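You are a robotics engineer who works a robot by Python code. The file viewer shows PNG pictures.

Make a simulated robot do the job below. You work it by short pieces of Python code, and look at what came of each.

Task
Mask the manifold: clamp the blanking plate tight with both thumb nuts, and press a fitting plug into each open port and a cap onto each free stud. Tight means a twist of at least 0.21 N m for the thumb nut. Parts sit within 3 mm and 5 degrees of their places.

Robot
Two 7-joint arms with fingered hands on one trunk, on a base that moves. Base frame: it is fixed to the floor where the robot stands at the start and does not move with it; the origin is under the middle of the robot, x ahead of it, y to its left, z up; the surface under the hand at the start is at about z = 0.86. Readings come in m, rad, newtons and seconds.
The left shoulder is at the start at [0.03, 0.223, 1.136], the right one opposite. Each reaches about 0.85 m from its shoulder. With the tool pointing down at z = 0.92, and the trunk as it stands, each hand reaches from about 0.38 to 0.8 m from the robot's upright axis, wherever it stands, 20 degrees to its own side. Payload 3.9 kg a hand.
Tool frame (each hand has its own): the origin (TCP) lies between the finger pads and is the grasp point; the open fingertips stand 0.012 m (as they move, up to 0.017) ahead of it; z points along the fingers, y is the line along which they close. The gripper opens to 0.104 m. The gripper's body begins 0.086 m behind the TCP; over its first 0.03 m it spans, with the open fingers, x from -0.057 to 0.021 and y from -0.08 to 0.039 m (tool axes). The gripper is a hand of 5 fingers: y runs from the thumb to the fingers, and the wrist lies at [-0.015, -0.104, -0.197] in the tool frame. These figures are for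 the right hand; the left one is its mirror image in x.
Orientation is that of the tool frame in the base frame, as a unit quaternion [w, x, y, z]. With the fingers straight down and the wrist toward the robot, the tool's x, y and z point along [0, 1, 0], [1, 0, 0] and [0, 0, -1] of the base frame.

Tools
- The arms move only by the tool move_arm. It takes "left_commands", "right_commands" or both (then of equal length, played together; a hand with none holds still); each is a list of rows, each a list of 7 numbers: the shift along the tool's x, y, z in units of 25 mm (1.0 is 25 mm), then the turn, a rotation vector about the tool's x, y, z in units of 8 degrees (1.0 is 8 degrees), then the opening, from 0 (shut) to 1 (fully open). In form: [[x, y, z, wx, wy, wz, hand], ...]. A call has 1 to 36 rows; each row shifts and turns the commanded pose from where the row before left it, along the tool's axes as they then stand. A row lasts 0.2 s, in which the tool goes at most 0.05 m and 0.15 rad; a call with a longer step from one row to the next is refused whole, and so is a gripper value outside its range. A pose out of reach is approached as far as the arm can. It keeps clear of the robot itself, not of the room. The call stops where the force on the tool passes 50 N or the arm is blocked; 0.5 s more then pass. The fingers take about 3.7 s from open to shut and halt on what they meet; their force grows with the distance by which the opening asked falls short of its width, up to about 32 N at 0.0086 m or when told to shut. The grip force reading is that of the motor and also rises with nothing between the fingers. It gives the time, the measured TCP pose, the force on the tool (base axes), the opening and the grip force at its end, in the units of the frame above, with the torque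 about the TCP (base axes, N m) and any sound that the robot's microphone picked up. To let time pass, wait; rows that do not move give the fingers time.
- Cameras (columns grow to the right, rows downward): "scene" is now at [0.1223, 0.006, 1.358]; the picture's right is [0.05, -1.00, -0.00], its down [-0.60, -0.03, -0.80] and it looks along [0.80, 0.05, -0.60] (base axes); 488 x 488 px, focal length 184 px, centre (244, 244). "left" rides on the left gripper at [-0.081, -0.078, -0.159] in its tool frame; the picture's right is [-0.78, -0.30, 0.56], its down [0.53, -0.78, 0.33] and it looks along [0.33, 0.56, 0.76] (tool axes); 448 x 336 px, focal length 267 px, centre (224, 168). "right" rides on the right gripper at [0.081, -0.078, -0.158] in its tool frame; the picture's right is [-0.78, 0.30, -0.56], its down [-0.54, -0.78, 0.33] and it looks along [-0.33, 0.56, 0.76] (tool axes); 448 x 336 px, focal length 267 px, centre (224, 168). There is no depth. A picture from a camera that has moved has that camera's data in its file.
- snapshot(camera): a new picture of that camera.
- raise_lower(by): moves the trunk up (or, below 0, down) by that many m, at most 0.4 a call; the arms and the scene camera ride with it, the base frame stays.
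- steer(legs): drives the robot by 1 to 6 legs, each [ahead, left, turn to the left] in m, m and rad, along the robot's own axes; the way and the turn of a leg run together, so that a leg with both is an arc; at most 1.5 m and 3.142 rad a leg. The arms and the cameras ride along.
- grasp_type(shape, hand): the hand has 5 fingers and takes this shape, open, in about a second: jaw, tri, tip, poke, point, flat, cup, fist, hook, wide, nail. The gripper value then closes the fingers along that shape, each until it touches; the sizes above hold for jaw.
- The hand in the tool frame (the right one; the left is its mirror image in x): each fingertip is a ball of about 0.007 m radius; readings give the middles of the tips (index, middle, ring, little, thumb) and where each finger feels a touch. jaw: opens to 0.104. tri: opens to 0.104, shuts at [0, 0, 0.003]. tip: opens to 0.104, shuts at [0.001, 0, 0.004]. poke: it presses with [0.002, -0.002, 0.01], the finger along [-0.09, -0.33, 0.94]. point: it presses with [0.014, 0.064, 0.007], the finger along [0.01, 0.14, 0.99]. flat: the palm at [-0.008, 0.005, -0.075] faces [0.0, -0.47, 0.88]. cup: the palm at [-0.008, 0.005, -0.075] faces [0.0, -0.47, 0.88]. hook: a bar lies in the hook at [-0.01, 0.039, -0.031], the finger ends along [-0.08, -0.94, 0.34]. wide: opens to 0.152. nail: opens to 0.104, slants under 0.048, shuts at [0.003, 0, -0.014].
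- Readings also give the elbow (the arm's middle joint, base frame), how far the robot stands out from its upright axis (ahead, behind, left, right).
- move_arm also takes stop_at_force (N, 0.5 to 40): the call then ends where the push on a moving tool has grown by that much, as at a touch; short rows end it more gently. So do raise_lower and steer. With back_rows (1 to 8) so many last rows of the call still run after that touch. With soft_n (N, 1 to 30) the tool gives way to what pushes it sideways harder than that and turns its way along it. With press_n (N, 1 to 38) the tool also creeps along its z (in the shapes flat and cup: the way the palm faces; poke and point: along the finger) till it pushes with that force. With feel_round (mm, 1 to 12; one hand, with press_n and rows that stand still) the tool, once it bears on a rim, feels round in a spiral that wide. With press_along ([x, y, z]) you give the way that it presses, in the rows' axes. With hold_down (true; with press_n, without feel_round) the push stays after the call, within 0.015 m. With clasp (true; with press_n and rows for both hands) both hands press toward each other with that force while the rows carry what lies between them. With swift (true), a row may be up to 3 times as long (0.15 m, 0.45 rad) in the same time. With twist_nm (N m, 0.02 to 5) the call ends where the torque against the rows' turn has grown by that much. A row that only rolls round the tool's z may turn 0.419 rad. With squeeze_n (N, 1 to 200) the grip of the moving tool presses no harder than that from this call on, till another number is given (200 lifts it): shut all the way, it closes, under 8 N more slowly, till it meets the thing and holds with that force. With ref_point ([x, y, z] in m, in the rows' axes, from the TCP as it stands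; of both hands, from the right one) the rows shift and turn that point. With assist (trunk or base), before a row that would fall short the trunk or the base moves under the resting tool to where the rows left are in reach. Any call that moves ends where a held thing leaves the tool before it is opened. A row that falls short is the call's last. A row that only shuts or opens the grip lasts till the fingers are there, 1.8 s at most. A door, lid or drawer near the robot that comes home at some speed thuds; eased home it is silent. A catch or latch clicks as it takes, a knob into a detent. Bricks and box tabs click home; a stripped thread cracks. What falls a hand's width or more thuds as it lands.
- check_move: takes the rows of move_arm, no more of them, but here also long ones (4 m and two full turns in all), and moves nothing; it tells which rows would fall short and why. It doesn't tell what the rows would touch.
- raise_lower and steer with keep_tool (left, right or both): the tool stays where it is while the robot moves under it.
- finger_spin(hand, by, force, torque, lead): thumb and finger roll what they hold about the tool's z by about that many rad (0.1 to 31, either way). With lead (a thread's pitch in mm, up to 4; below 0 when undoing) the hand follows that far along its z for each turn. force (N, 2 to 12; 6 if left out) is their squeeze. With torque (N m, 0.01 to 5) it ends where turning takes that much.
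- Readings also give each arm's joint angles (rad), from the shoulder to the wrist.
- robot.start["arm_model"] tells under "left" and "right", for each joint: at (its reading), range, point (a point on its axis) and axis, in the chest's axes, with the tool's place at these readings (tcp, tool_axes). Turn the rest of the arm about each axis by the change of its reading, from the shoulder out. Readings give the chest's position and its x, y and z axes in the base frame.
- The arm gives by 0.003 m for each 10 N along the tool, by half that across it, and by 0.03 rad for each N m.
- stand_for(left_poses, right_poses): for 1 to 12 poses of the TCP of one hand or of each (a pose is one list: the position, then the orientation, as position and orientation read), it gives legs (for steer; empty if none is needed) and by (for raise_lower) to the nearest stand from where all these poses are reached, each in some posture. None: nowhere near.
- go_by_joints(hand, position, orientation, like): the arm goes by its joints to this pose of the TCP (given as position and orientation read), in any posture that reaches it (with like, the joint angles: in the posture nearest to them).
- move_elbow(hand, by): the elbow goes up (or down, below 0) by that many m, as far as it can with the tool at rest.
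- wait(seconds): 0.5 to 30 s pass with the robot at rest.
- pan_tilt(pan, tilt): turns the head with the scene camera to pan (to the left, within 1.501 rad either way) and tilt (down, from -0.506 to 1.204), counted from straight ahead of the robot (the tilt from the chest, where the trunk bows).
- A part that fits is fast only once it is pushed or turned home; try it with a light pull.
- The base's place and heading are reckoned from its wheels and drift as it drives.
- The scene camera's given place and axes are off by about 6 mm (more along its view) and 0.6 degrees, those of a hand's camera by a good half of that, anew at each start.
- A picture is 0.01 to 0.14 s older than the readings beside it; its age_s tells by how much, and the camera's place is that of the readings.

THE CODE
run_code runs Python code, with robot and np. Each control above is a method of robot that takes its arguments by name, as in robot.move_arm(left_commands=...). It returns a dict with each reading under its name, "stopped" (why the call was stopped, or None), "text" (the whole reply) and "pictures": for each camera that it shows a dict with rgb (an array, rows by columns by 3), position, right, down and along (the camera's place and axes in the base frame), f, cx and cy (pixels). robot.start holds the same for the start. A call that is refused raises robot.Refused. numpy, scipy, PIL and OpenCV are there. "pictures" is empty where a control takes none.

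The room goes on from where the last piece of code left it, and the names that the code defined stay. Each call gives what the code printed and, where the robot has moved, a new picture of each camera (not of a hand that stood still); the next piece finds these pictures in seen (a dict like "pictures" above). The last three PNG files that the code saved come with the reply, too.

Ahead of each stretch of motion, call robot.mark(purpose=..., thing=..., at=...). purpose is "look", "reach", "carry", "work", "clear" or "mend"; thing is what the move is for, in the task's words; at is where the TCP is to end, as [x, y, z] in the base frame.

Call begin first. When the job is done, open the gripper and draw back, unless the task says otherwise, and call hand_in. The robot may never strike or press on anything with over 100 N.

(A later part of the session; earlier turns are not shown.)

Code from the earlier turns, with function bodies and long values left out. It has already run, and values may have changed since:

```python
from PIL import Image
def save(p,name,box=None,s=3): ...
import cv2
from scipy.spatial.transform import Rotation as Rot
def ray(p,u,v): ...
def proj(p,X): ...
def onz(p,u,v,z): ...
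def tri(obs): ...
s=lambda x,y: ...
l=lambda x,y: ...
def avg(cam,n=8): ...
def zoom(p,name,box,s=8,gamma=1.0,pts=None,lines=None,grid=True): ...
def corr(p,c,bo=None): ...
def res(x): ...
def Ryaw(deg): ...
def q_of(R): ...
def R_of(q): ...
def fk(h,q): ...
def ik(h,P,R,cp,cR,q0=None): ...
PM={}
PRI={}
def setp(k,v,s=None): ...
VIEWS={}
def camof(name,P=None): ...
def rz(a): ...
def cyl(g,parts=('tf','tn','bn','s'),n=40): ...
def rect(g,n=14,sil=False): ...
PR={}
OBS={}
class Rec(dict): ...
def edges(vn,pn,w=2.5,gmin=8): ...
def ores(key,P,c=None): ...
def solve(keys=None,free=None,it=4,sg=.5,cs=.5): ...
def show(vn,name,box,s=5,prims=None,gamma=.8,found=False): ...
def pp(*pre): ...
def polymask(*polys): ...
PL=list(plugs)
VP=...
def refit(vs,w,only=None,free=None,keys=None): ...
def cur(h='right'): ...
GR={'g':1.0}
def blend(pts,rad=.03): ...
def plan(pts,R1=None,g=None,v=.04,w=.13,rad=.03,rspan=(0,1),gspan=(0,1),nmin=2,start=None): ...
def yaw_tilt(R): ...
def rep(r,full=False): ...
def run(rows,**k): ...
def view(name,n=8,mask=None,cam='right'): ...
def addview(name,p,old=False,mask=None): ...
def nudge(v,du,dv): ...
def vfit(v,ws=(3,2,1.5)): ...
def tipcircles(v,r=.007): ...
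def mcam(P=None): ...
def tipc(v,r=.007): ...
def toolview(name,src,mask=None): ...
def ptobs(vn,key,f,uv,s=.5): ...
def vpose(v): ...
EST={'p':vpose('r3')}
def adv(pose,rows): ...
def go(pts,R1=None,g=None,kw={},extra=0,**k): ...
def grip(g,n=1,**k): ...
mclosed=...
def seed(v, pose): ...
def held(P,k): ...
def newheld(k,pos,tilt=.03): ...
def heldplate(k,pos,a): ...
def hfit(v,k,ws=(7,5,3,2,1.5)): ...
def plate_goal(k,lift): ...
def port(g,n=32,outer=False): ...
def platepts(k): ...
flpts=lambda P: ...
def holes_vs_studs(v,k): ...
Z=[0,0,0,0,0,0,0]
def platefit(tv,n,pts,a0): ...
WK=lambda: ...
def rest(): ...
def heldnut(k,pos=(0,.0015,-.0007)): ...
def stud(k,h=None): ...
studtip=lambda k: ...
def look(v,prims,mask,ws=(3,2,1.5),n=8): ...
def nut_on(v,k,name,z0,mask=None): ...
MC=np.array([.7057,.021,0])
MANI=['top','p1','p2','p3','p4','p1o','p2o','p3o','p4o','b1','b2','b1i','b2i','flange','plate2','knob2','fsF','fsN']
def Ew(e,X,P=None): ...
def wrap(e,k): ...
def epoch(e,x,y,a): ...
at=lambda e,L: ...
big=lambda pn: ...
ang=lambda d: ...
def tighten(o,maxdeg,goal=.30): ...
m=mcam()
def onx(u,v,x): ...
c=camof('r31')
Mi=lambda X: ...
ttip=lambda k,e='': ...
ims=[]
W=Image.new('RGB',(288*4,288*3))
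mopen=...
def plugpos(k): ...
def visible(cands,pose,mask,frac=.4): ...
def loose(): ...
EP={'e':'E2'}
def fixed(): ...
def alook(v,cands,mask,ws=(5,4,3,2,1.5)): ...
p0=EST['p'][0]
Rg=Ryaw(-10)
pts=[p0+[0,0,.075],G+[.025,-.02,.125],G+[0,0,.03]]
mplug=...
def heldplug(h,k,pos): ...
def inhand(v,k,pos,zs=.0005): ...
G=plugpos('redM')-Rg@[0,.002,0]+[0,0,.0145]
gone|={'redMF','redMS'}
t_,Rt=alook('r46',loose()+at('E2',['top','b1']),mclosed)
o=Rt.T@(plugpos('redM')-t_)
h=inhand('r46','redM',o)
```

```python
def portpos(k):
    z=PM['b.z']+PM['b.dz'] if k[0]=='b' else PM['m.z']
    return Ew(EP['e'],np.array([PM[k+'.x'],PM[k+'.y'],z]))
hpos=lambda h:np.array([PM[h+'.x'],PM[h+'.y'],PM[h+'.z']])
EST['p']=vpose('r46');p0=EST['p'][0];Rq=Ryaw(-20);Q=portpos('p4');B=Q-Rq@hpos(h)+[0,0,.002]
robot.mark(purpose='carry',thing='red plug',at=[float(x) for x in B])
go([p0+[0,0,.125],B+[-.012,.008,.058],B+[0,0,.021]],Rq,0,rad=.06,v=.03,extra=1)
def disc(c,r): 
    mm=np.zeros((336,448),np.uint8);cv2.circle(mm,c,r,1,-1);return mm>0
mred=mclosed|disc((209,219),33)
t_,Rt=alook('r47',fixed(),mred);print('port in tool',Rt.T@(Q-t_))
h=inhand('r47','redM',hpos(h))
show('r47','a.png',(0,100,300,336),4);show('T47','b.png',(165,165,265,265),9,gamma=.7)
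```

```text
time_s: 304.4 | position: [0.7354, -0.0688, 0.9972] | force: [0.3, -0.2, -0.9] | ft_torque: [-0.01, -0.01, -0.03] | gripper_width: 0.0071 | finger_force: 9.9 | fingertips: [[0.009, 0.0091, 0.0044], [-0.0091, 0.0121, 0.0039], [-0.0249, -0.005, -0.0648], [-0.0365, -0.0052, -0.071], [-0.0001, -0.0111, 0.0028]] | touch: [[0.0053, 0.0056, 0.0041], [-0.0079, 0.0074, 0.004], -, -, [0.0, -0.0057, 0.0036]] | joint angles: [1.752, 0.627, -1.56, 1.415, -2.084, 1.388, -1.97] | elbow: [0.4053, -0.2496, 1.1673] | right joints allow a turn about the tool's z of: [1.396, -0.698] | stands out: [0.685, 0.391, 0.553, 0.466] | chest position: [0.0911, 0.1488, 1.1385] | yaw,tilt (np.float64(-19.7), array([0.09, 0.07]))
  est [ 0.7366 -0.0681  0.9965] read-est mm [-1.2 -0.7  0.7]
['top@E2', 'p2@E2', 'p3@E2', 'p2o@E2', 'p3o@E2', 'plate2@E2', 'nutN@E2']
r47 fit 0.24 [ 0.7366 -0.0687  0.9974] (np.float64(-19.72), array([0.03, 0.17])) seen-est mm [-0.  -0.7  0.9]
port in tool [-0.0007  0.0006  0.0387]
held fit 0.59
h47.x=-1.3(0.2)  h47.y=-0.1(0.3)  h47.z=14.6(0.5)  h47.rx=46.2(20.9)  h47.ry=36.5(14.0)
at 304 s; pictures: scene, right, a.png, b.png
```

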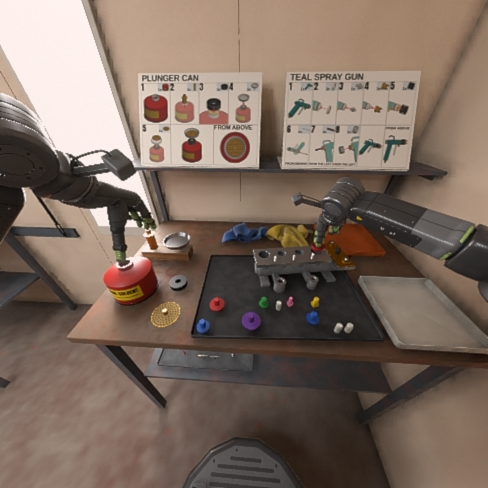

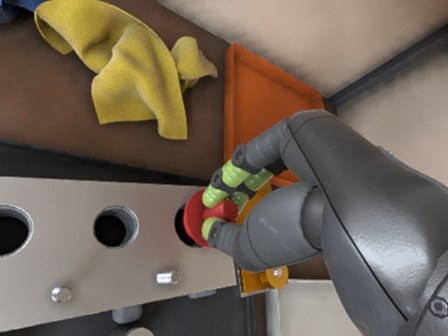

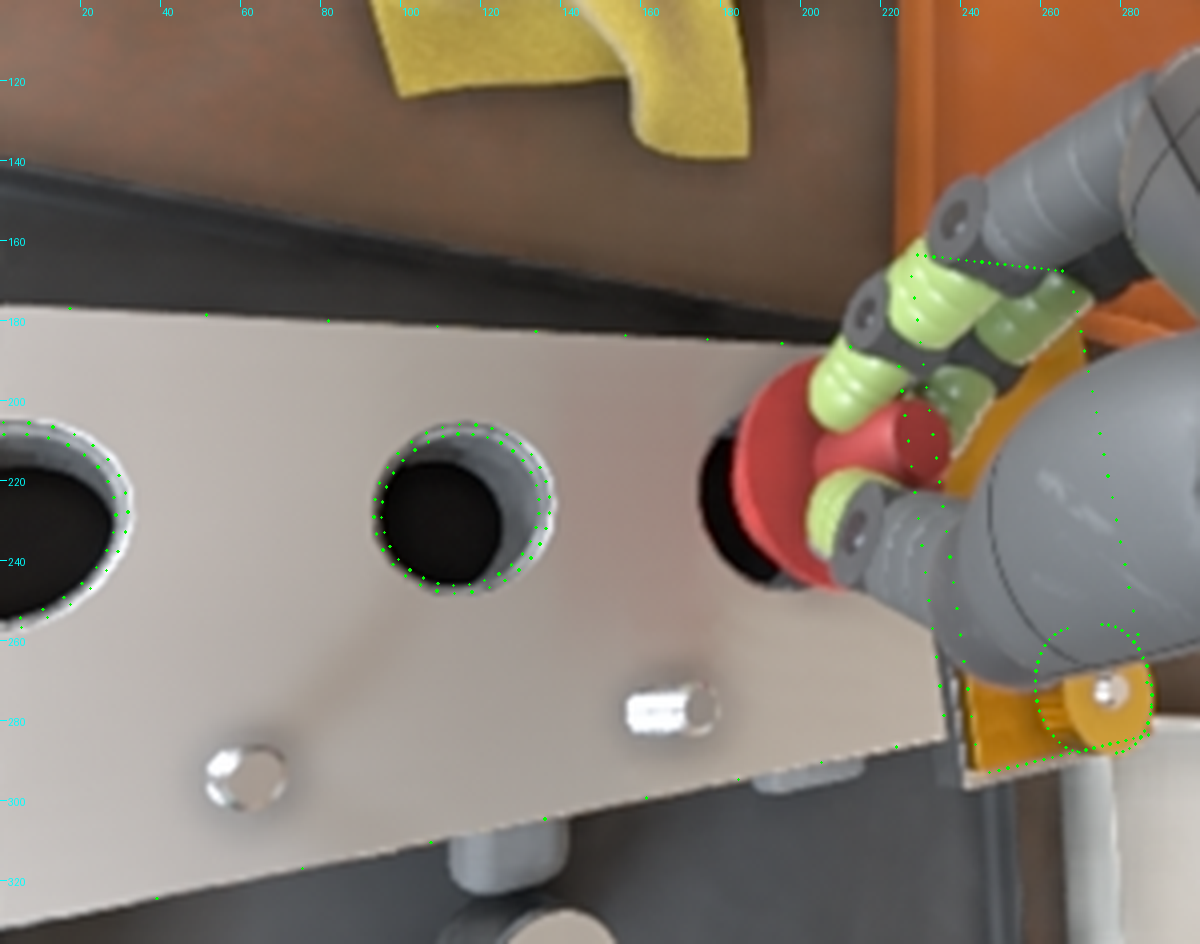

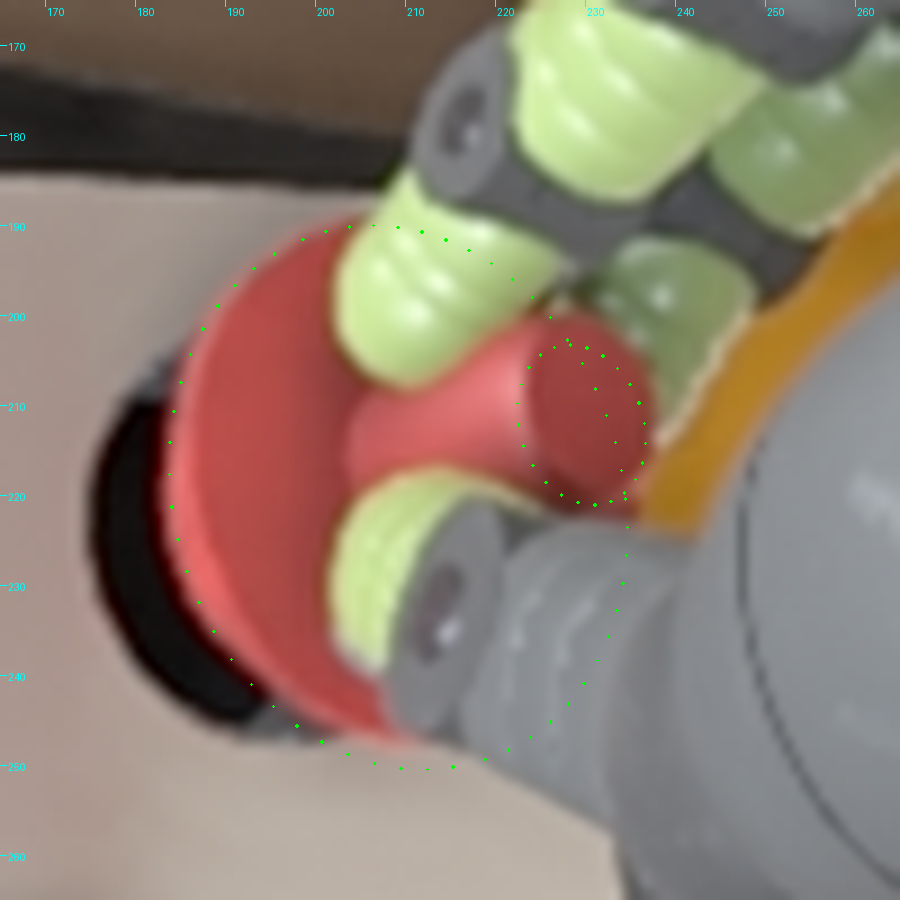

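```python
CH={'red':[1,-.6,-.4],'blue':[-.8,-.2,1],'green':[-.7,1,-.3],'yellow':[.5,.5,-1],'purple':[.3,-1,.7],'pink':[.8,-1,.2]}
chof=lambda k:np.array([v for c_,v in CH.items() if k.startswith(c_)][0],float)
CHAN={}
edges0=edges
def edges(vn,pn,w=2.5,gmin=8):
    if pn not in CHAN: return edges0(vn,pn,w,gmin)
    V=VIEWS[vn];sp=V['sp'];V['sp']=[1.5*sum(a*b for a,b in zip(sp,CHAN[pn]))]
    try: edges0(vn,pn,w,gmin+4)
    finally: V['sp']=sp
setp('fl.t',.003,.0003);setp('pg.zf',.881,.002);setp('stem.r',.007,.0005)
for k in PL:
    PR[k+'F']=cyl(lambda P,k=k:(P[k+'.x'],P[k+'.y'],P['pg.zf']-P['fl.t'],P['pg.zf'],P[k+'.rf']),('tf','bn'),40);CHAN[k+'F']=chof(k)
    PR[k+'S']=cyl(lambda P,k=k:(P[k+'.x'],P[k+'.y'],P['pg.zf'],P['pg.zf']+P['stem.h'],P[k+'.rs']),('tf','tn'),20)
WV=[v for v in VP if not v.startswith('T')]
for w in (2,1.5): print(refit(WV,w,only=lambda pn:pn[:-1] in PL,keys=WK()))
pp('pg','fl.','stem',*PL)
def plugpos(k): return np.array([PM[k+'.x'],PM[k+'.y'],PM['pg.zf']])
def heldplug(h,k,pos):
    newheld(h,pos,.06)
    PR[h+'F']=cyl(lambda P:(0,0,-P['fl.t'],0,P[k+'.rf'],*held(P,h)),('tf','bn'),56);CHAN[h+'F']=chof(k)
    PR[h+'S']=cyl(lambda P:(0,0,0,P['stem.h'],P[k+'.rs'],*held(P,h)),('tf','tn'),24)
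t_,Rt=vpose('r46');o=Rt.T@(plugpos('redM')-t_);print(o)
inhand('r46','redM',o);h=inhand('r47','redM',o)
t_,Rt=vpose('r47');Q=portpos('p4');print('port in tool',Rt.T@(Q-t_))
show('T46','a.png',(165,165,265,265),7,gamma=.7);show('T47','b.png',(165,165,265,265),7,gamma=.7)
```

```text
0.1672211637650702
0.15731916481163574
pg.zf=881.2(0.7)
fl.t=2.8(0.1)
stem.h=23.1(0.1)  stem.rt=6.2(0.0)  stem.r=7.0(0.0)
pink.x=572.8(0.3)  pink.y=32.0(0.4)  pink.zt=902.3(0.2)  pink.zf=881.2(0.2)  pink.rf=9.5(0.0)  pink.rs=4.0(0.1)
yellow.x=575.8(0.3)  yellow.y=-44.6(0.3)  yellow.zt=902.5(0.2)  yellow.zf=880.5(0.2)  yellow.rf=10.8(0.0)  yellow.rs=5.5(0.1)
green.x=565.0(0.4)  green.y=112.4(0.4)  green.zt=904.4(0.2)  green.zf=880.5(0.2)  green.rf=13.8(0.0)  green.rs=6.8(0.1)
blueR.x=524.5(0.3)  blueR.y=-25.3(0.3)  blueR.zt=904.1(0.2)  blueR.zf=880.9(0.2)  blueR.rf=17.8(0.0)  blueR.rs=6.7(0.1)
blueL.x=482.0(0.5)  blueL.y=280.0(0.5)  blueL.zt=904.3(0.2)  blueL.zf=881.0(0.2)  blueL.rf=17.9(0.0)  blueL.rs=6.7(0.0)
redM.x=507.0(0.4)  redM.y=65.8(0.4)  redM.zt=903.5(0.4)  redM.zf=880.4(0.2)  redM.rf=22.4(0.1)  redM.rs=6.6(0.2)
redL.x=554.1(0.5)  redL.y=254.7(0.5)  redL.zt=902.2(0.2)  redL.zf=880.9(0.2)  redL.rf=22.4(0.0)  redL.rs=6.7(0.0)
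purple.x=507.5(0.4)  purple.y=149.1(0.4)  purple.zt=903.6(0.4)  purple.zf=880.6(0.2)  purple.rf=26.4(0.1)  purple.rs=6.9(0.2)
[-0.0009  0.0013  0.0142]
held fit 0.24
h46.x=-1.5(0.2)  h46.y=1.4(0.3)  h46.z=14.0(0.5)  h46.rx=43.5(11.9)  h46.ry=26.2(10.7)
held fit 0.27
h47.x=-1.5(0.2)  h47.y=1.0(0.3)  h47.z=14.1(0.5)  h47.rx=69.4(14.4)  h47.ry=22.0(11.5)
port in tool [-0.0007  0.0006  0.0386]
at 304 s; pictures: a.png, b.png
```

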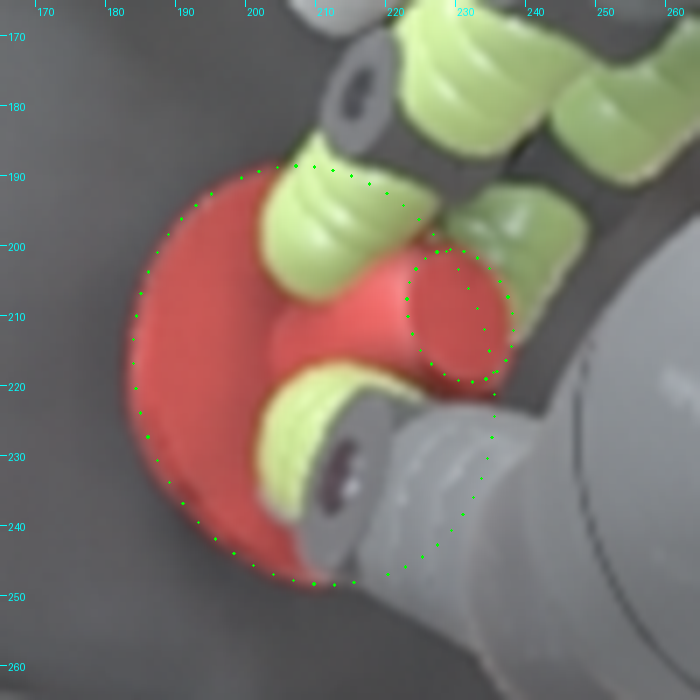

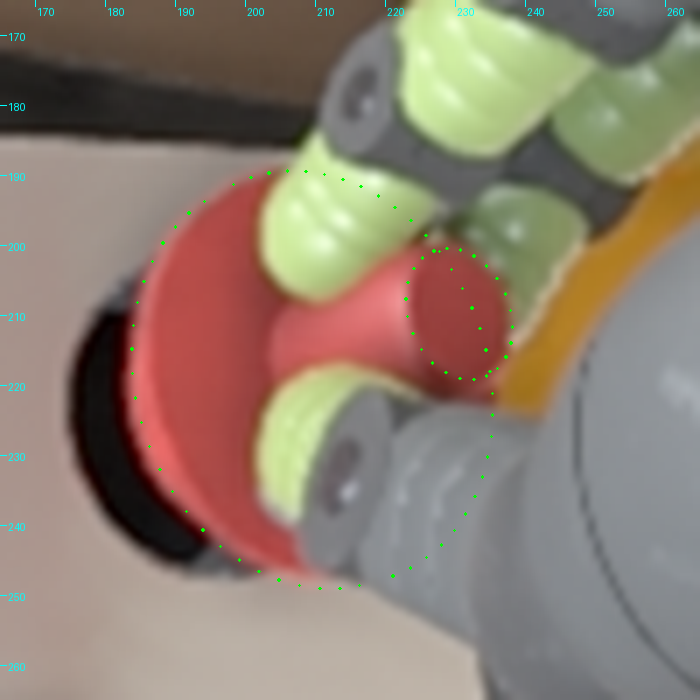

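```python
EST['p']=vpose('r47');B=Q-Rq@[-.0012,.0008,.0141]+[0,0,.003]
go([B-[0,0,.001]],Rq,0,v=.003,kw=dict(stop_at_force=5))
def seat(v,k,pk,h0,mask,zs=.0005):
    t_,Rt=look(v,visible(fixed(),EST['p'],mask),mask,(4,3,2,1.5));h=inhand(v,k,hpos(h0),zs)
    X=t_+Rt@hpos(h);print('flange top - port mm',np.round((X-portpos(pk))*1000,1),'tilt deg',np.round(np.degrees((Rt@held(PM,h)[0])[:2,2]),1));return h
h2=seat('r48','redM','p4',h,mred)
show('T48','b.png',(150,150,280,280),7,gamma=.7)
```

```text
time_s: 307.4 | position: [0.7369, -0.0677, 0.9744] | force: [-2.0, 1.5, 1.0] | ft_torque: [0.03, 0.03, 0.04] | gripper_width: 0.0072 | finger_force: 10.1 | fingertips: [[0.0069, 0.0086, 0.004], [-0.0092, 0.0115, 0.0033], [-0.0254, -0.0046, -0.0652], [-0.0365, -0.0052, -0.071], [0.0001, -0.0118, 0.0032]] | touch: [[0.0039, 0.0062, 0.0038], [-0.0073, 0.0072, 0.0027], -, -, [-0.0016, -0.0072, 0.003]] | joint angles: [1.717, 0.627, -1.576, 1.422, -2.112, 1.363, -1.939] | elbow: [0.4074, -0.2487, 1.1572] | right joints allow a turn about the tool's z of: [1.396, -0.698] | stands out: [0.685, 0.392, 0.553, 0.466] | chest position: [0.0907, 0.1491, 1.1384] | heard: snap | stopped in row 10 (right hand): the force on the tool changed by as much as was asked; the commanded pose now lies on the row's line, as far along as the tool got | yaw,tilt (np.float64(-20.2), array([0.12, 0.23]))
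  est [ 0.7369 -0.0677  0.9744] read-est mm [0. 0. 0.]
r48 fit 0.18 [ 0.7367 -0.0674  0.9756] (np.float64(-20.17), array([0.03, 0.1 ])) seen-est mm [-0.2  0.3  1.2]
held fit 0.14
h48.x=-2.7(0.2)  h48.y=1.2(0.2)  h48.z=14.1(0.4)  h48.rx=0.8(12.8)  h48.ry=-6.7(9.7)
flange top - port mm [-0.  -1.   2.8] tilt deg [0.2 0.2]
at 307 s; pictures: scene, right, b.png
```

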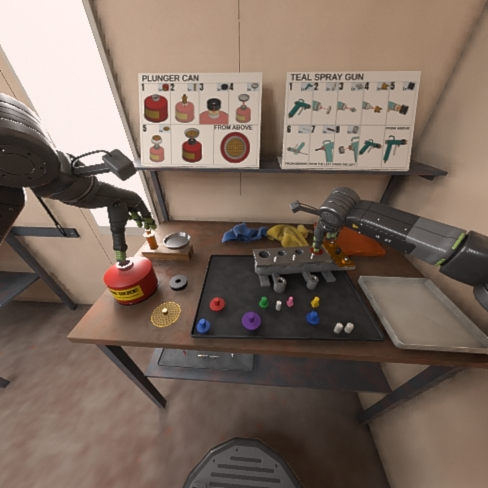

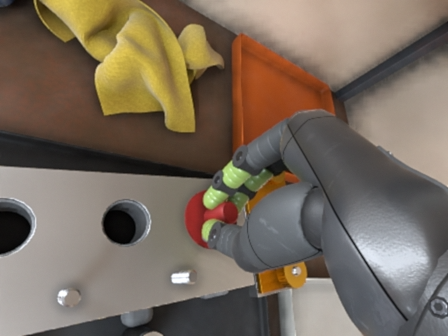

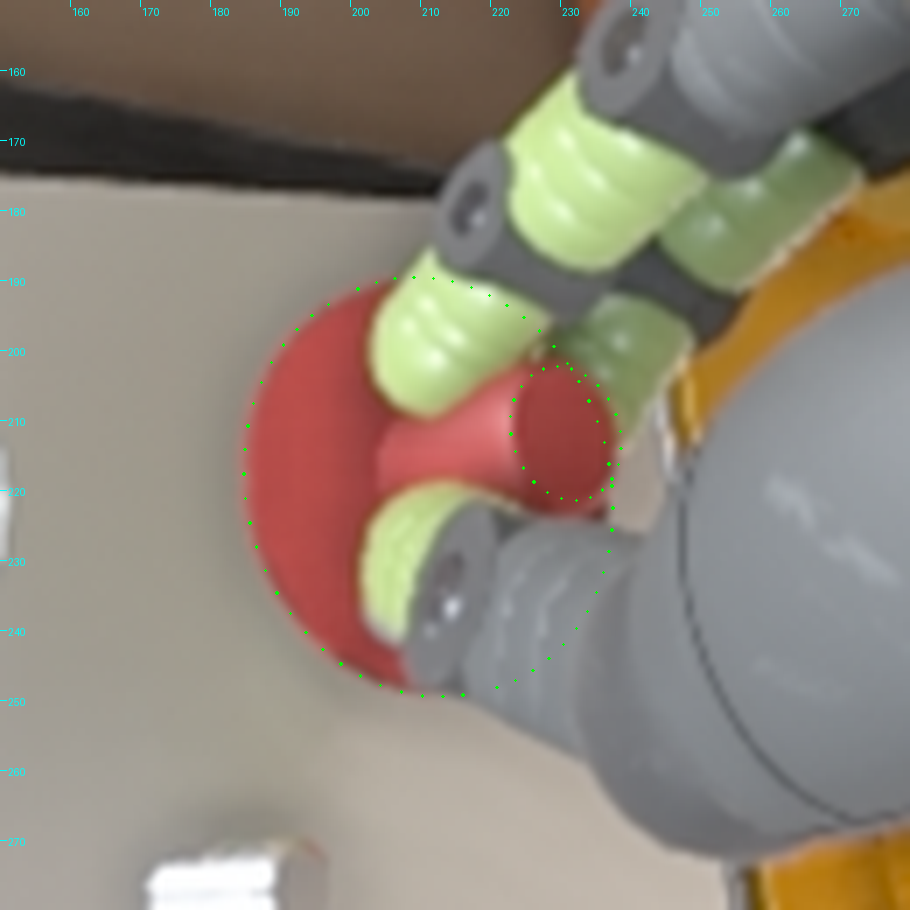

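```python
robot.mark(purpose='work',thing='red plug',at=[float(x) for x in B])
dz=lambda mm,n=1:[[0,0,mm/25/n,0,0,0,0]]*n
run(dz(3.2,4),stop_at_force=12)
r=run(dz(-3.0,3)+dz(-1.4,3)+[Z]*2)
```

```text
time_s: 308.4 | position: [0.737, -0.0675, 0.9739] | force: [-2.1, -1.1, 5.0] | ft_torque: [-0.01, -0.01, 0.02] | gripper_width: 0.0071 | finger_force: 10.1 | fingertips: [[0.0069, 0.0086, 0.004], [-0.0092, 0.0115, 0.0033], [-0.0254, -0.0046, -0.0652], [-0.0365, -0.0052, -0.071], [0.0001, -0.0118, 0.0032]] | touch: [[0.0046, 0.0059, 0.0039], [-0.0066, 0.0065, 0.0026], -, -, [-0.0003, -0.0067, 0.0039]] | joint angles: [1.716, 0.625, -1.576, 1.422, -2.117, 1.36, -1.936] | elbow: [0.4086, -0.2518, 1.1596] | right joints allow a turn about the tool's z of: [1.396, -0.698] | stands out: [0.685, 0.392, 0.553, 0.465] | chest position: [0.0917, 0.1488, 1.1392] | yaw,tilt (np.float64(-20.2), array([ 0.16, -0.03]))
time_s: 310.2 | position: [0.7371, -0.0677, 0.9748] | force: [-1.8, 1.5, -3.2] | mean force: [-1.68, 0.68, -3.62] | ft_torque: [0.03, -0.06, 0.01] | gripper_width: 0.0068 | finger_force: 9.6 | fingertips: [[0.0069, 0.0086, 0.004], [-0.0091, 0.0111, 0.0038], [-0.0254, -0.0046, -0.0652], [-0.0365, -0.0052, -0.071], [-0.0003, -0.0134, 0.0027]] | touch: [[0.004, 0.0058, 0.0039], [-0.0076, 0.0073, 0.0037], -, -, [-0.0007, -0.0072, 0.0028]] | joint angles: [1.719, 0.627, -1.574, 1.424, -2.112, 1.365, -1.939] | elbow: [0.4089, -0.2498, 1.1597] | right joints allow a turn about the tool's z of: [1.396, -0.698] | stands out: [0.685, 0.391, 0.553, 0.466] | chest position: [0.0916, 0.1493, 1.1386] | yaw,tilt (np.float64(-20.2), array([0.03, 0.16]))
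at 310 s; pictures: scene
```

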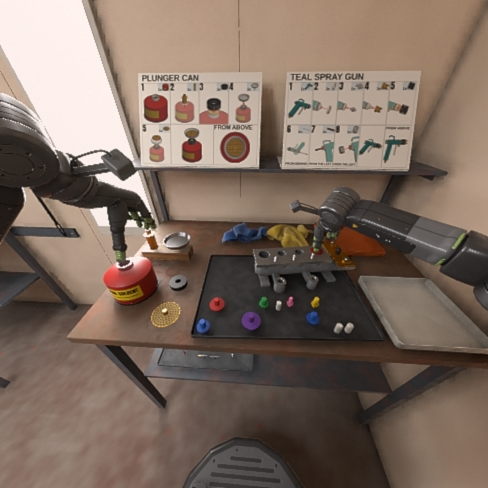

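```python
SEAT={}
def add_seated(k,pk):
    n='in_'+pk;SEAT[n]=(k,pk);setp(n+'.dz',.003,.003);setp(n+'.dx',0,.0004);setp(n+'.dy',0,.0004)
    zf=(lambda P:P['b.z']+P['b.dz']+P[n+'.dz']) if pk[0]=='b' else (lambda P:P['m.z']+P[n+'.dz'])
    PR[n]=cyl(lambda P:(P[pk+'.x']+P[n+'.dx'],P[pk+'.y']+P[n+'.dy'],zf(P)-P['fl.t'],zf(P),P[k+'.rf']),('tf','bn'),40)
    PR[n+'S']=cyl(lambda P:(P[pk+'.x']+P[n+'.dx'],P[pk+'.y']+P[n+'.dy'],zf(P),zf(P)+P['stem.h'],P[k+'.rs']),('tf','tn'),20)
    for q in (n,n+'S'): MANI.append(q);wrap(EP['e'],q)
    CHAN[n+'@'+EP['e']]=chof(k)
    gone.update({pk+'o',pk+'i'}|({pk} if pk[0]=='p' else set()))
def release_to(G,Rg,thing,via,g=.28,hov=.03,last=None):
    p0=EST['p'][0]
    robot.mark(purpose='clear',thing=last,at=[float(x) for x in p0]);grip(g,1)
    robot.mark(purpose='reach',thing=thing,at=[float(x) for x in G])
    go(via+[G+[0,0,hov]],Rg,g,rad=.04,rspan=(.15,.85),v=.03,extra=1)
add_seated('redM','p4')
EST['p']=(vpose('r48')[0]+[0,0,.001],vpose('r48')[1]);p0=EST['p'][0]
Rg=Ryaw(-45);G=plugpos('yellow')-Rg@[-.0005,.0018,0]+[0,0,.0145]
release_to(G,Rg,'yellow plug',[p0+[0,0,.055],G+[.015,0,.12]],last='red plug')
t_,Rt=alook('r49',loose()+at('E2',['top','b1','b2','b1i','b2i']),mopen);print('plug in tool',Rt.T@(plugpos('yellow')-t_))
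show('r49','a.png',(0,0,448,336),3,VP['r49']+['in_p4@E2','in_p4S@E2','yellowS'])
```

```text
time_s: 312.0 | position: [0.7367, -0.0676, 0.9763] | force: [-0.3, 0.9, -0.8] | mean force: [-0.25, 0.54, -0.75] | ft_torque: [0.0, 0.01, -0.01] | gripper_width: 0.0272 | finger_force: 0.0 | fingertips: [[0.0084, 0.0223, 0.0042], [-0.0093, 0.022, 0.0039], [-0.0262, -0.0067, -0.0564], [-0.0372, -0.0083, -0.0628], [0.0005, -0.0227, 0.0031]] | joint angles: [1.719, 0.627, -1.574, 1.422, -2.112, 1.365, -1.939] | elbow: [0.4089, -0.2498, 1.1597] | right joints allow a turn about the tool's z of: [1.396, -0.698] | stands out: [0.692, 0.391, 0.553, 0.466] | chest position: [0.0914, 0.1491, 1.1386] | yaw,tilt (np.float64(-20.2), array([0.09, 0.07]))
time_s: 314.9 | position: [0.5759, -0.0435, 0.9244] | force: [-0.1, 0.8, -0.4] | ft_torque: [-0.01, -0.01, -0.04] | gripper_width: 0.027 | finger_force: 0.0 | fingertips: [[0.0092, 0.0215, 0.0041], [-0.0093, 0.022, 0.0039], [-0.0247, -0.0071, -0.0547], [-0.0361, -0.0099, -0.061], [0.0005, -0.0227, 0.0031]] | joint angles: [1.775, 0.682, -1.777, 2.011, -2.082, 1.752, -1.051] | elbow: [0.3956, -0.2651, 1.1651] | right joints allow a turn about the tool's z of: [4.538, -1.571] | stands out: [0.523, 0.392, 0.553, 0.482] | chest position: [0.0916, 0.1484, 1.1384] | yaw,tilt (np.float64(-44.97), array([-0.17, -0.19]))
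  est [ 0.5748 -0.043   0.9257] read-est mm [ 1.1 -0.5 -1.3]
['pinkF', 'yellowF', 'blueRF', 'capA', 'capC', 'top@E2', 'b1@E2', 'b2@E2', 'b1i@E2', 'b2i@E2']
r49 fit 0.22 [ 0.5752 -0.0438  0.925 ] (np.float64(-44.93), array([-0.21, -0.1 ])) seen-est mm [ 0.3 -0.8 -0.6]
plug in tool [0.     0.0011 0.0439]
at 315 s; pictures: scene, right, a.png
```

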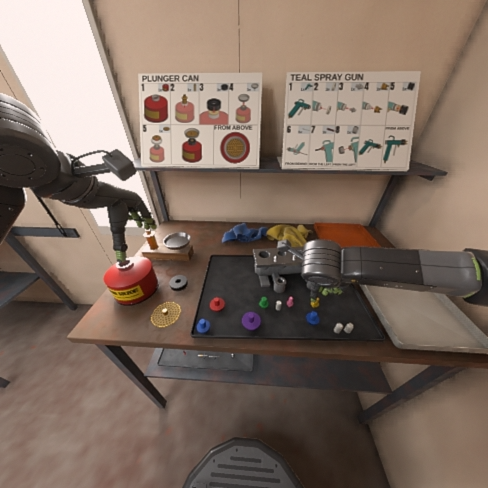

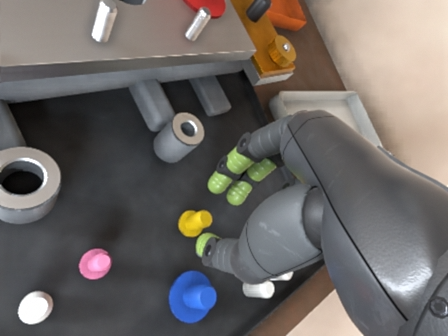

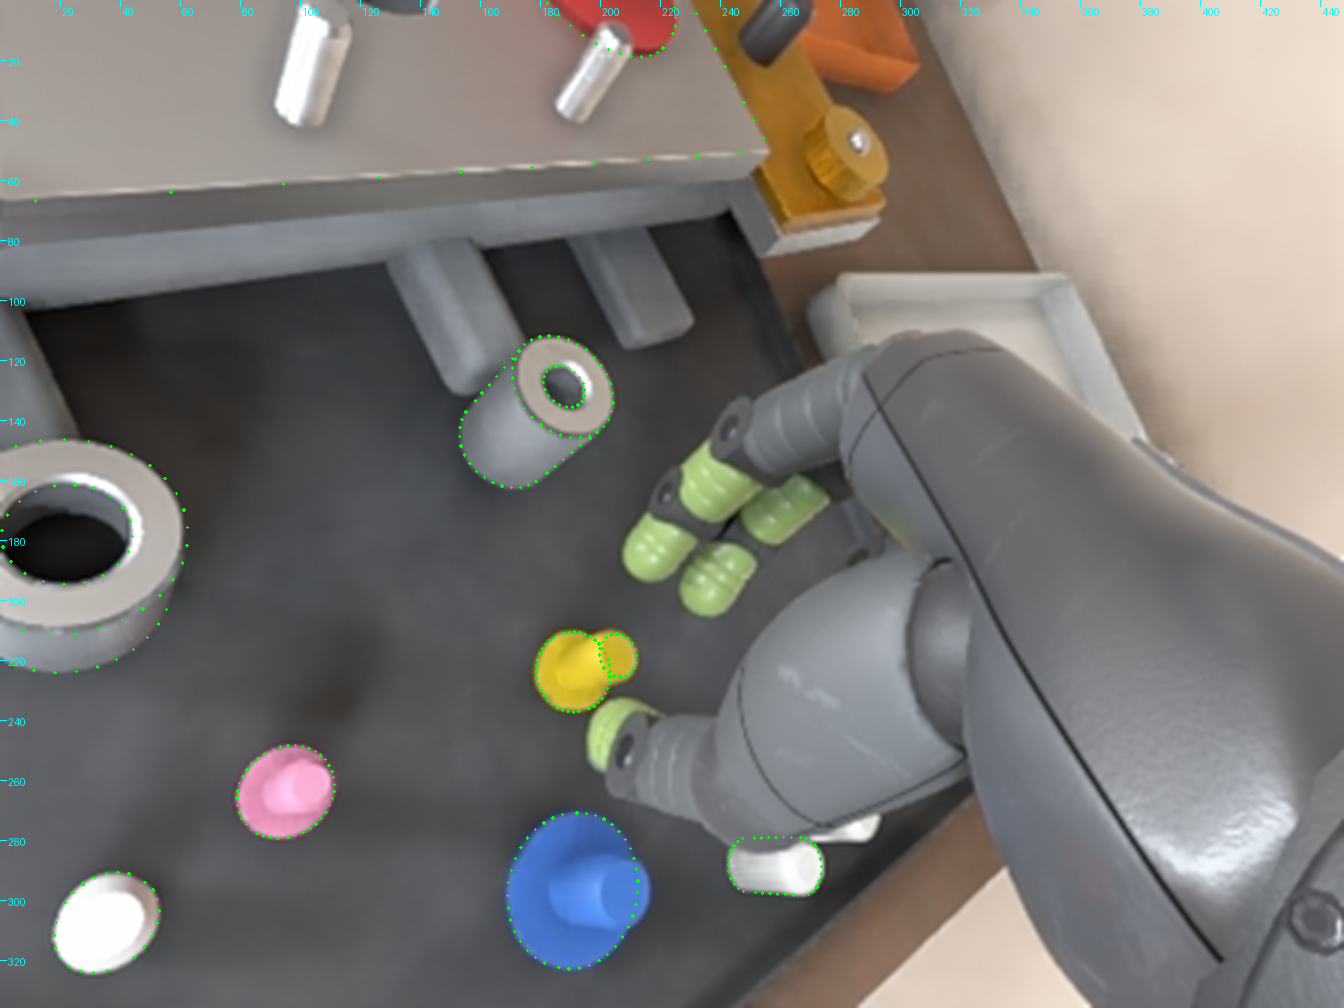

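```python
def take(k,vh,vg,Rg,sq=10,off=(-.0012,.002)):
    solve(WK());EST['p']=vpose(vh);G=plugpos(k)-Rg@[*off,0]+[0,0,.0145]
    go([G+[0,0,.022],G],Rg,v=.005,kw=dict(stop_at_force=3))
    grip(0,4,squeeze_n=sq)
    gone.update({k+'F',k+'S'})
    t_,Rt=alook(vg,loose()+at(EP['e'],['top','b1','b2']),mclosed);o=Rt.T@(plugpos(k)-t_);print('plug in tool',o)
    h=inhand(vg,k,o);show('T'+vg[1:],'a.png',(165,165,265,265),9,gamma=.7);return h
h=take('yellow','r49','r50',Rg,7,(-.0008,.002))
```

```text
time_s: 317.0 | position: [0.5754, -0.0432, 0.898] | force: [-1.0, -0.3, -0.2] | ft_torque: [0.01, 0.03, -0.02] | gripper_width: 0.027 | finger_force: 0.1 | fingertips: [[0.0092, 0.0215, 0.0041], [-0.0093, 0.022, 0.0039], [-0.0247, -0.0071, -0.0547], [-0.0361, -0.0099, -0.061], [0.0005, -0.0227, 0.0031]] | joint angles: [1.723, 0.672, -1.81, 2.005, -2.145, 1.723, -1.012] | elbow: [0.3994, -0.2623, 1.155] | right joints allow a turn about the tool's z of: [4.538, -1.571] | stands out: [0.522, 0.392, 0.553, 0.481] | chest position: [0.0917, 0.1483, 1.1384] | yaw,tilt (np.float64(-44.97), array([ 0.3 , -0.12]))
  est [ 0.5751 -0.0427  0.8955] read-est mm [ 0.3 -0.5  2.5]
time_s: 319.3 | position: [0.5754, -0.0432, 0.8981] | force: [-0.2, -0.5, -0.2] | mean force: [0.11, 0.14, 0.18] | ft_torque: [0.02, -0.01, 0.03] | gripper_width: 0.0034 | finger_force: 5.4 | fingertips: [[0.0093, 0.0041, 0.004], [-0.0094, 0.0114, 0.0046], [-0.0257, -0.0064, -0.0627], [-0.0361, -0.0068, -0.0695], [0.0013, -0.0088, 0.0037]] | touch: [[0.0039, 0.0035, 0.0038], [-0.0058, 0.0087, 0.0039], -, -, [-0.001, -0.0033, 0.0024]] | joint angles: [1.723, 0.674, -1.81, 2.005, -2.145, 1.723, -1.012] | elbow: [0.3994, -0.2623, 1.155] | right joints allow a turn about the tool's z of: [4.538, -1.571] | stands out: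 [0.517, 0.392, 0.553, 0.481] | chest position: [0.0916, 0.1483, 1.1384] | yaw,tilt (np.float64(-44.97), array([ 0.3 , -0.12]))
['pinkF', 'blueRF', 'capA', 'capB', 'capC', 'top@E2', 'b1@E2', 'b2@E2']
r50 fit 0.24 [ 0.5751 -0.0426  0.8972] (np.float64(-44.94), array([ 0.22, -0.06])) seen-est mm [0.  0.1 1.6]
plug in tool [-0.0009  0.002   0.0162]
held fit 0.51
h50.x=-1.9(0.3)  h50.y=-0.8(0.4)  h50.z=16.1(0.5)  h50.rx=35.0(19.6)  h50.ry=46.6(15.7)
at 319 s; pictures: scene, right, a.png
```

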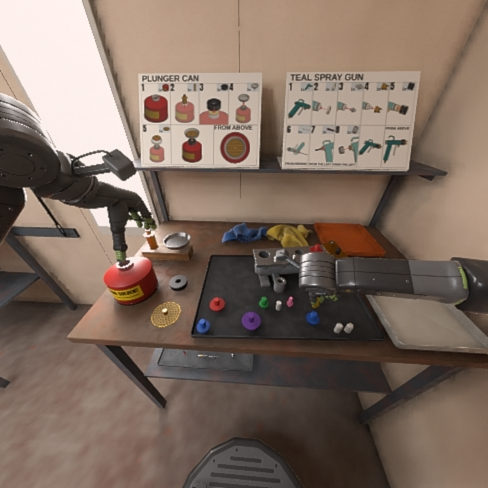

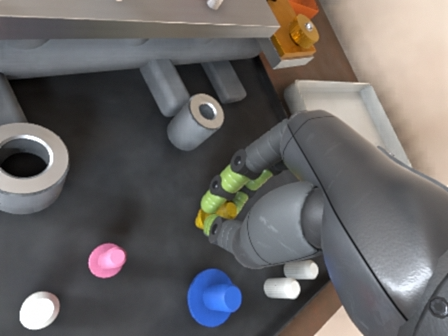

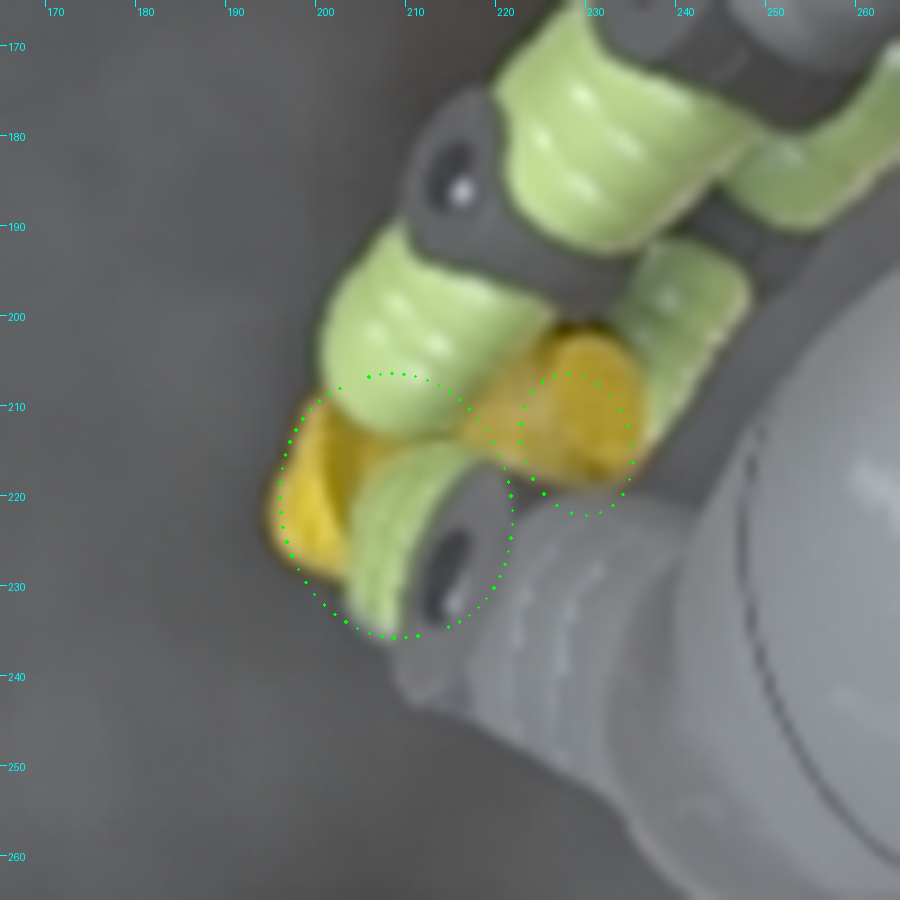

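```python
def outline(c,R,t,k,rb,zb=-.016,rm=None):
    th=np.linspace(0,2*np.pi,40);L=[]
    for z,r_ in ((PM['stem.h'],PM[k+'.rs']),(0,PM[k+'.rf']),(-PM['fl.t'],PM[k+'.rf']),(zb,rb))+(((-.011,rm),) if rm else ()):
        L.append(proj(c,np.stack([r_*np.cos(th),r_*np.sin(th),z+0*th],1)@R.T+t))
    return L
PM['h50.x'],PM['h50.y'],PM['h50.z'],PM['h50.rx'],PM['h50.ry']=-.0025,.0028,.0162,0,0
def arcobs(vn,key,h,z,r_,pts,s=.4):
    c=camof(vn);th=np.linspace(0,2*np.pi,720);Rh,t_=held(PM,h)
    loc=np.stack([r_*np.cos(th),r_*np.sin(th),z+0*th],1);uv=proj(c,loc@Rh.T+t_);pts=np.array(pts,float)
    i=np.array([np.argmin(np.linalg.norm(uv[:-1]-p_,axis=1)) for p_ in pts]);tt=uv[i+1]-uv[i];tt/=np.linalg.norm(tt,axis=1)[:,None]
    f=lambda P:loc[i]@held(P,h)[0].T+held(P,h)[1];rec=Rec(PM);f(rec);camof(vn,rec)
    OBS[(vn,key)]=dict(f=f,ok=np.ones(len(i),bool),e=pts,n=np.stack([-tt[:,1],tt[:,0]],1),w=np.ones(len(i))*.5/s,dep=rec.used)
def manual(v,h,k,top,fl):
    for q in [q for q in OBS if q[0]==v]: OBS.pop(q)
    ptobs(v,'top',lambda P:held(P,h)[0]@[0,0,P['stem.h']]+held(P,h)[1],[top],.3)
    for _ in range(4):
        arcobs(v,'fl',h,0,PM[k+'.rf'],fl);solve([(v,'top'),(v,'fl')],lambda n:n.startswith(h+'.'),cs=3)
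    pp(h+'.')
manual('T50','h50','yellow',(231,209.8),[(200.6,212),(201,218),(203.3,224)])
zoom(VIEWS['r50']['p'],'a.png',(185,185,250,245),14,.7,lines=outline(mcam(),*held(PM,'h50'),'yellow',.003,rm=.0057))
zoom(VIEWS['r4']['p'],'b.png',(122,80,182,140),12,.6,lines=outline(camof('r4'),np.eye(3),plugpos('yellow'),'yellow',.003,rm=.0057))
zoom(VIEWS['r50']['p'],'c.png',(185,195,225,235),20,1.0)
```

```text
h50.x=-2.4(0.5)  h50.y=3.5(0.6)  h50.z=16.1(0.5)  h50.rx=7.2(27.6)  h50.ry=34.9(24.2)
at 319 s; pictures: a.png, b.png, c.png
```

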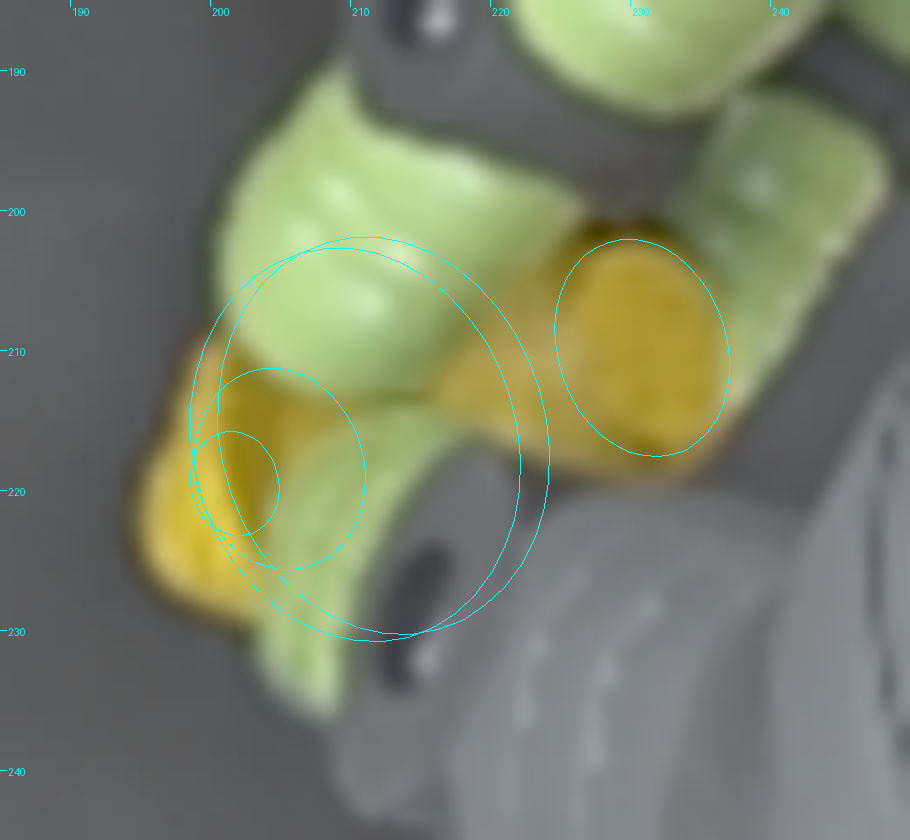

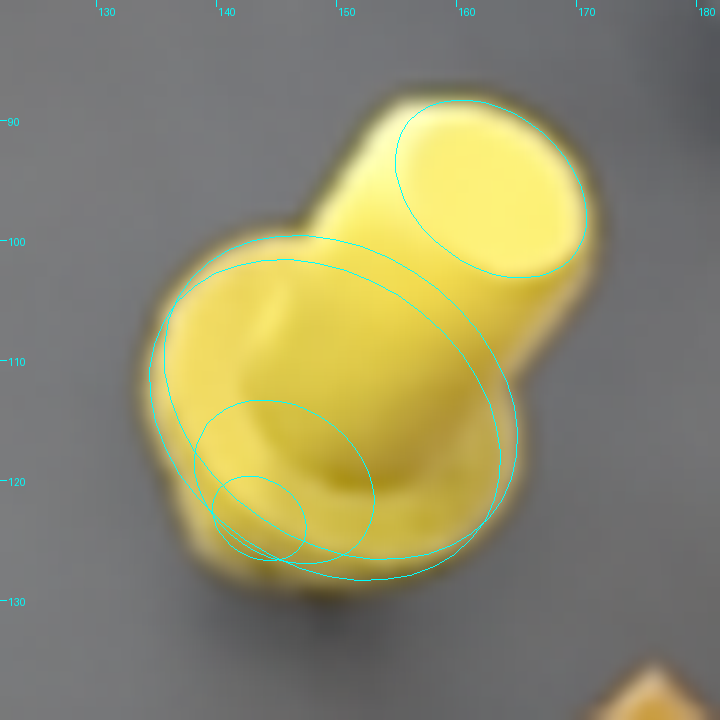

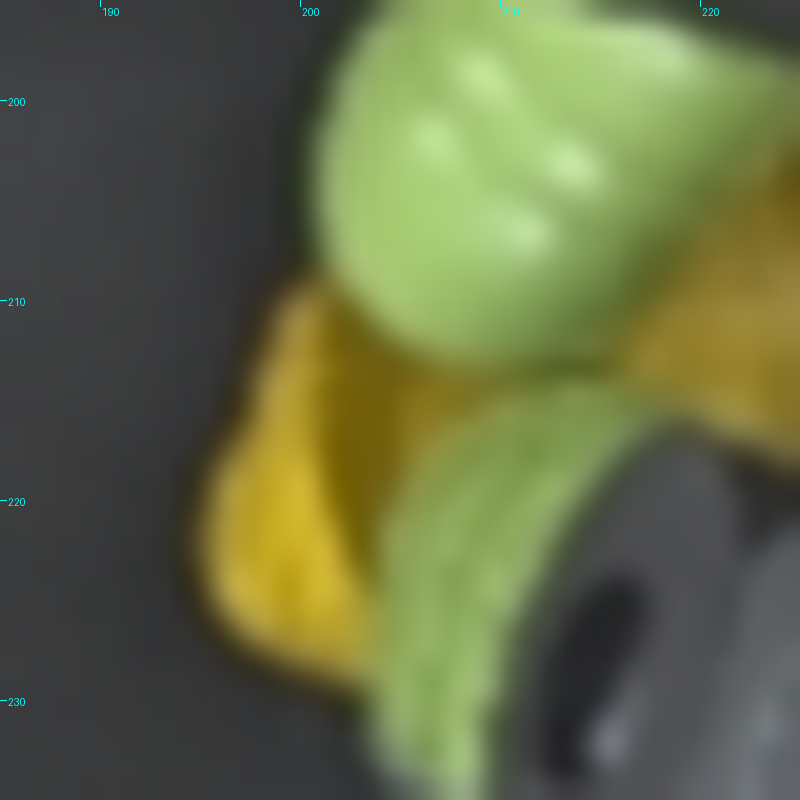

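```python
def manual(v,h,k,top,fl,bot=None,rb=.0048):
    for q in [q for q in OBS if q[0]==v]: OBS.pop(q)
    ptobs(v,'top',lambda P:held(P,h)[0]@[0,0,P['stem.h']]+held(P,h)[1],[top],.3)
    for _ in range(5):
        arcobs(v,'fl',h,0,PM[k+'.rf'],fl,.6)
        if bot: arcobs(v,'bot',h,-.016,rb,bot)
        solve([(v,'top'),(v,'fl'),(v,'bot')],lambda n:n.startswith(h+'.'),cs=3)
    pp(h+'.');print('tip in tool',held(PM,h)[0]@[0,0,-.016]+hpos(h))
manual('T50','h50','yellow',(231,209.8),[(200.6,212),(201,218),(203.3,224)],[(195.7,218.5),(195,222),(196.8,226.3),(200.3,228.7)])
def goal_for(h,Q,yaw,fr=1.,zt=-.016):
    # tool pose that sets the held part upright with its tip over Q
    R=Ryaw(yaw)@Rot.from_rotvec(-fr*np.array([PM[h+'.rx'],PM[h+'.ry'],0])).as_matrix()
    return Q-R@(held(PM,h)[0]@[0,0,zt]+hpos(h)),R
Q=portpos('b2');B,Rq=goal_for('h50',Q,-66,.8);print(Q,B,yaw_tilt(Rq))
EST['p']=vpose('r50');p0=EST['p'][0]
pts=[p0+[0,0,.08],B+[-.004,0,.032],B+[0,0,.008]]
print(robot.check_move(right_commands=plan(pts,Rq,0,start=EST['p'],v=.02))['text'])
robot.mark(purpose='carry',thing='yellow plug',at=[float(x) for x in B-[0,0,.013]])
go(pts,Rq,0,rad=.025,rspan=(.2,.9),v=.018,extra=1)
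myel=mclosed|disc((209,219),17)
t_,Rt=alook('r51',fixed()+loose(),myel);print('port in tool',Rt.T@(Q-t_));toolview('T51','r51',mplug)
show('r51','a.png',(0,0,448,336),3,VP['r51']+['b2@E2','b2i@E2','in_p4@E2'])
zoom(VIEWS['r51']['p'],'b.png',(180,190,245,245),15,.8,lines=outline(mcam(),*held(PM,'h50'),'yellow',.0048))
```

```text
h50.x=-2.3(0.3)  h50.y=2.0(0.3)  h50.z=16.2(0.5)  h50.rx=85.4(9.7)  h50.ry=51.7(9.6)
tip in tool [-0.0015  0.0006  0.0321]
[ 0.6458 -0.0483  0.9173] [ 0.6472 -0.0446  0.9492] (np.float64(-65.92), array([-0.57, -4.54]))
every row is in reach
right fingertips at the last pose, as now bent (base frame): [[0.658, -0.045, 0.952], [0.644, -0.06, 0.953], [0.623, -0.045, 1.019], [0.613, -0.048, 1.026], [0.645, -0.037, 0.952]]
time_s: 322.1 | position: [0.6472, -0.042, 0.9555] | force: [0.1, -1.6, -0.9] | ft_torque: [0.04, -0.01, -0.04] | gripper_width: 0.0043 | finger_force: 4.9 | fingertips: [[0.009, 0.0055, 0.0044], [-0.0071, 0.0121, 0.0042], [-0.0249, -0.0056, -0.0643], [-0.037, -0.0062, -0.0695], [0.0013, -0.0088, 0.0037]] | touch: [[0.0039, 0.0037, 0.0042], [-0.0043, 0.0075, 0.0031], -, -, [-0.0006, -0.0041, 0.0041]] | joint angles: [1.958, 0.387, -2.0, 1.534, -1.803, 1.758, -0.932] | elbow: [0.43, -0.1807, 1.2243] | right joints allow a turn about the tool's z of: [1.571, -1.745] | stands out: [0.585, 0.391, 0.554, 0.405] | chest position: [0.0921, 0.1487, 1.1381] | yaw,tilt (np.float64(-66.24), array([-0.52, -4.79]))
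  est [ 0.6472 -0.0446  0.9572] read-est mm [-0.   2.6 -1.7]
['top@E2', 'p2@E2', 'p3@E2', 'p2o@E2', 'p3o@E2', 'b2@E2', 'b2i@E2', 'plate2@E2', 'knob2@E2', 'nutF@E2', 'nutN@E2', 'capA', 'capB']
r51 fit 0.26 [ 0.6474 -0.0425  0.9565] (np.float64(-66.12), array([-0.67, -4.59])) seen-est mm [ 0.2  2.1 -0.7]
port in tool [-0.0021  0.0019  0.0396]
at 322 s; pictures: scene, right, a.png, b.png
```

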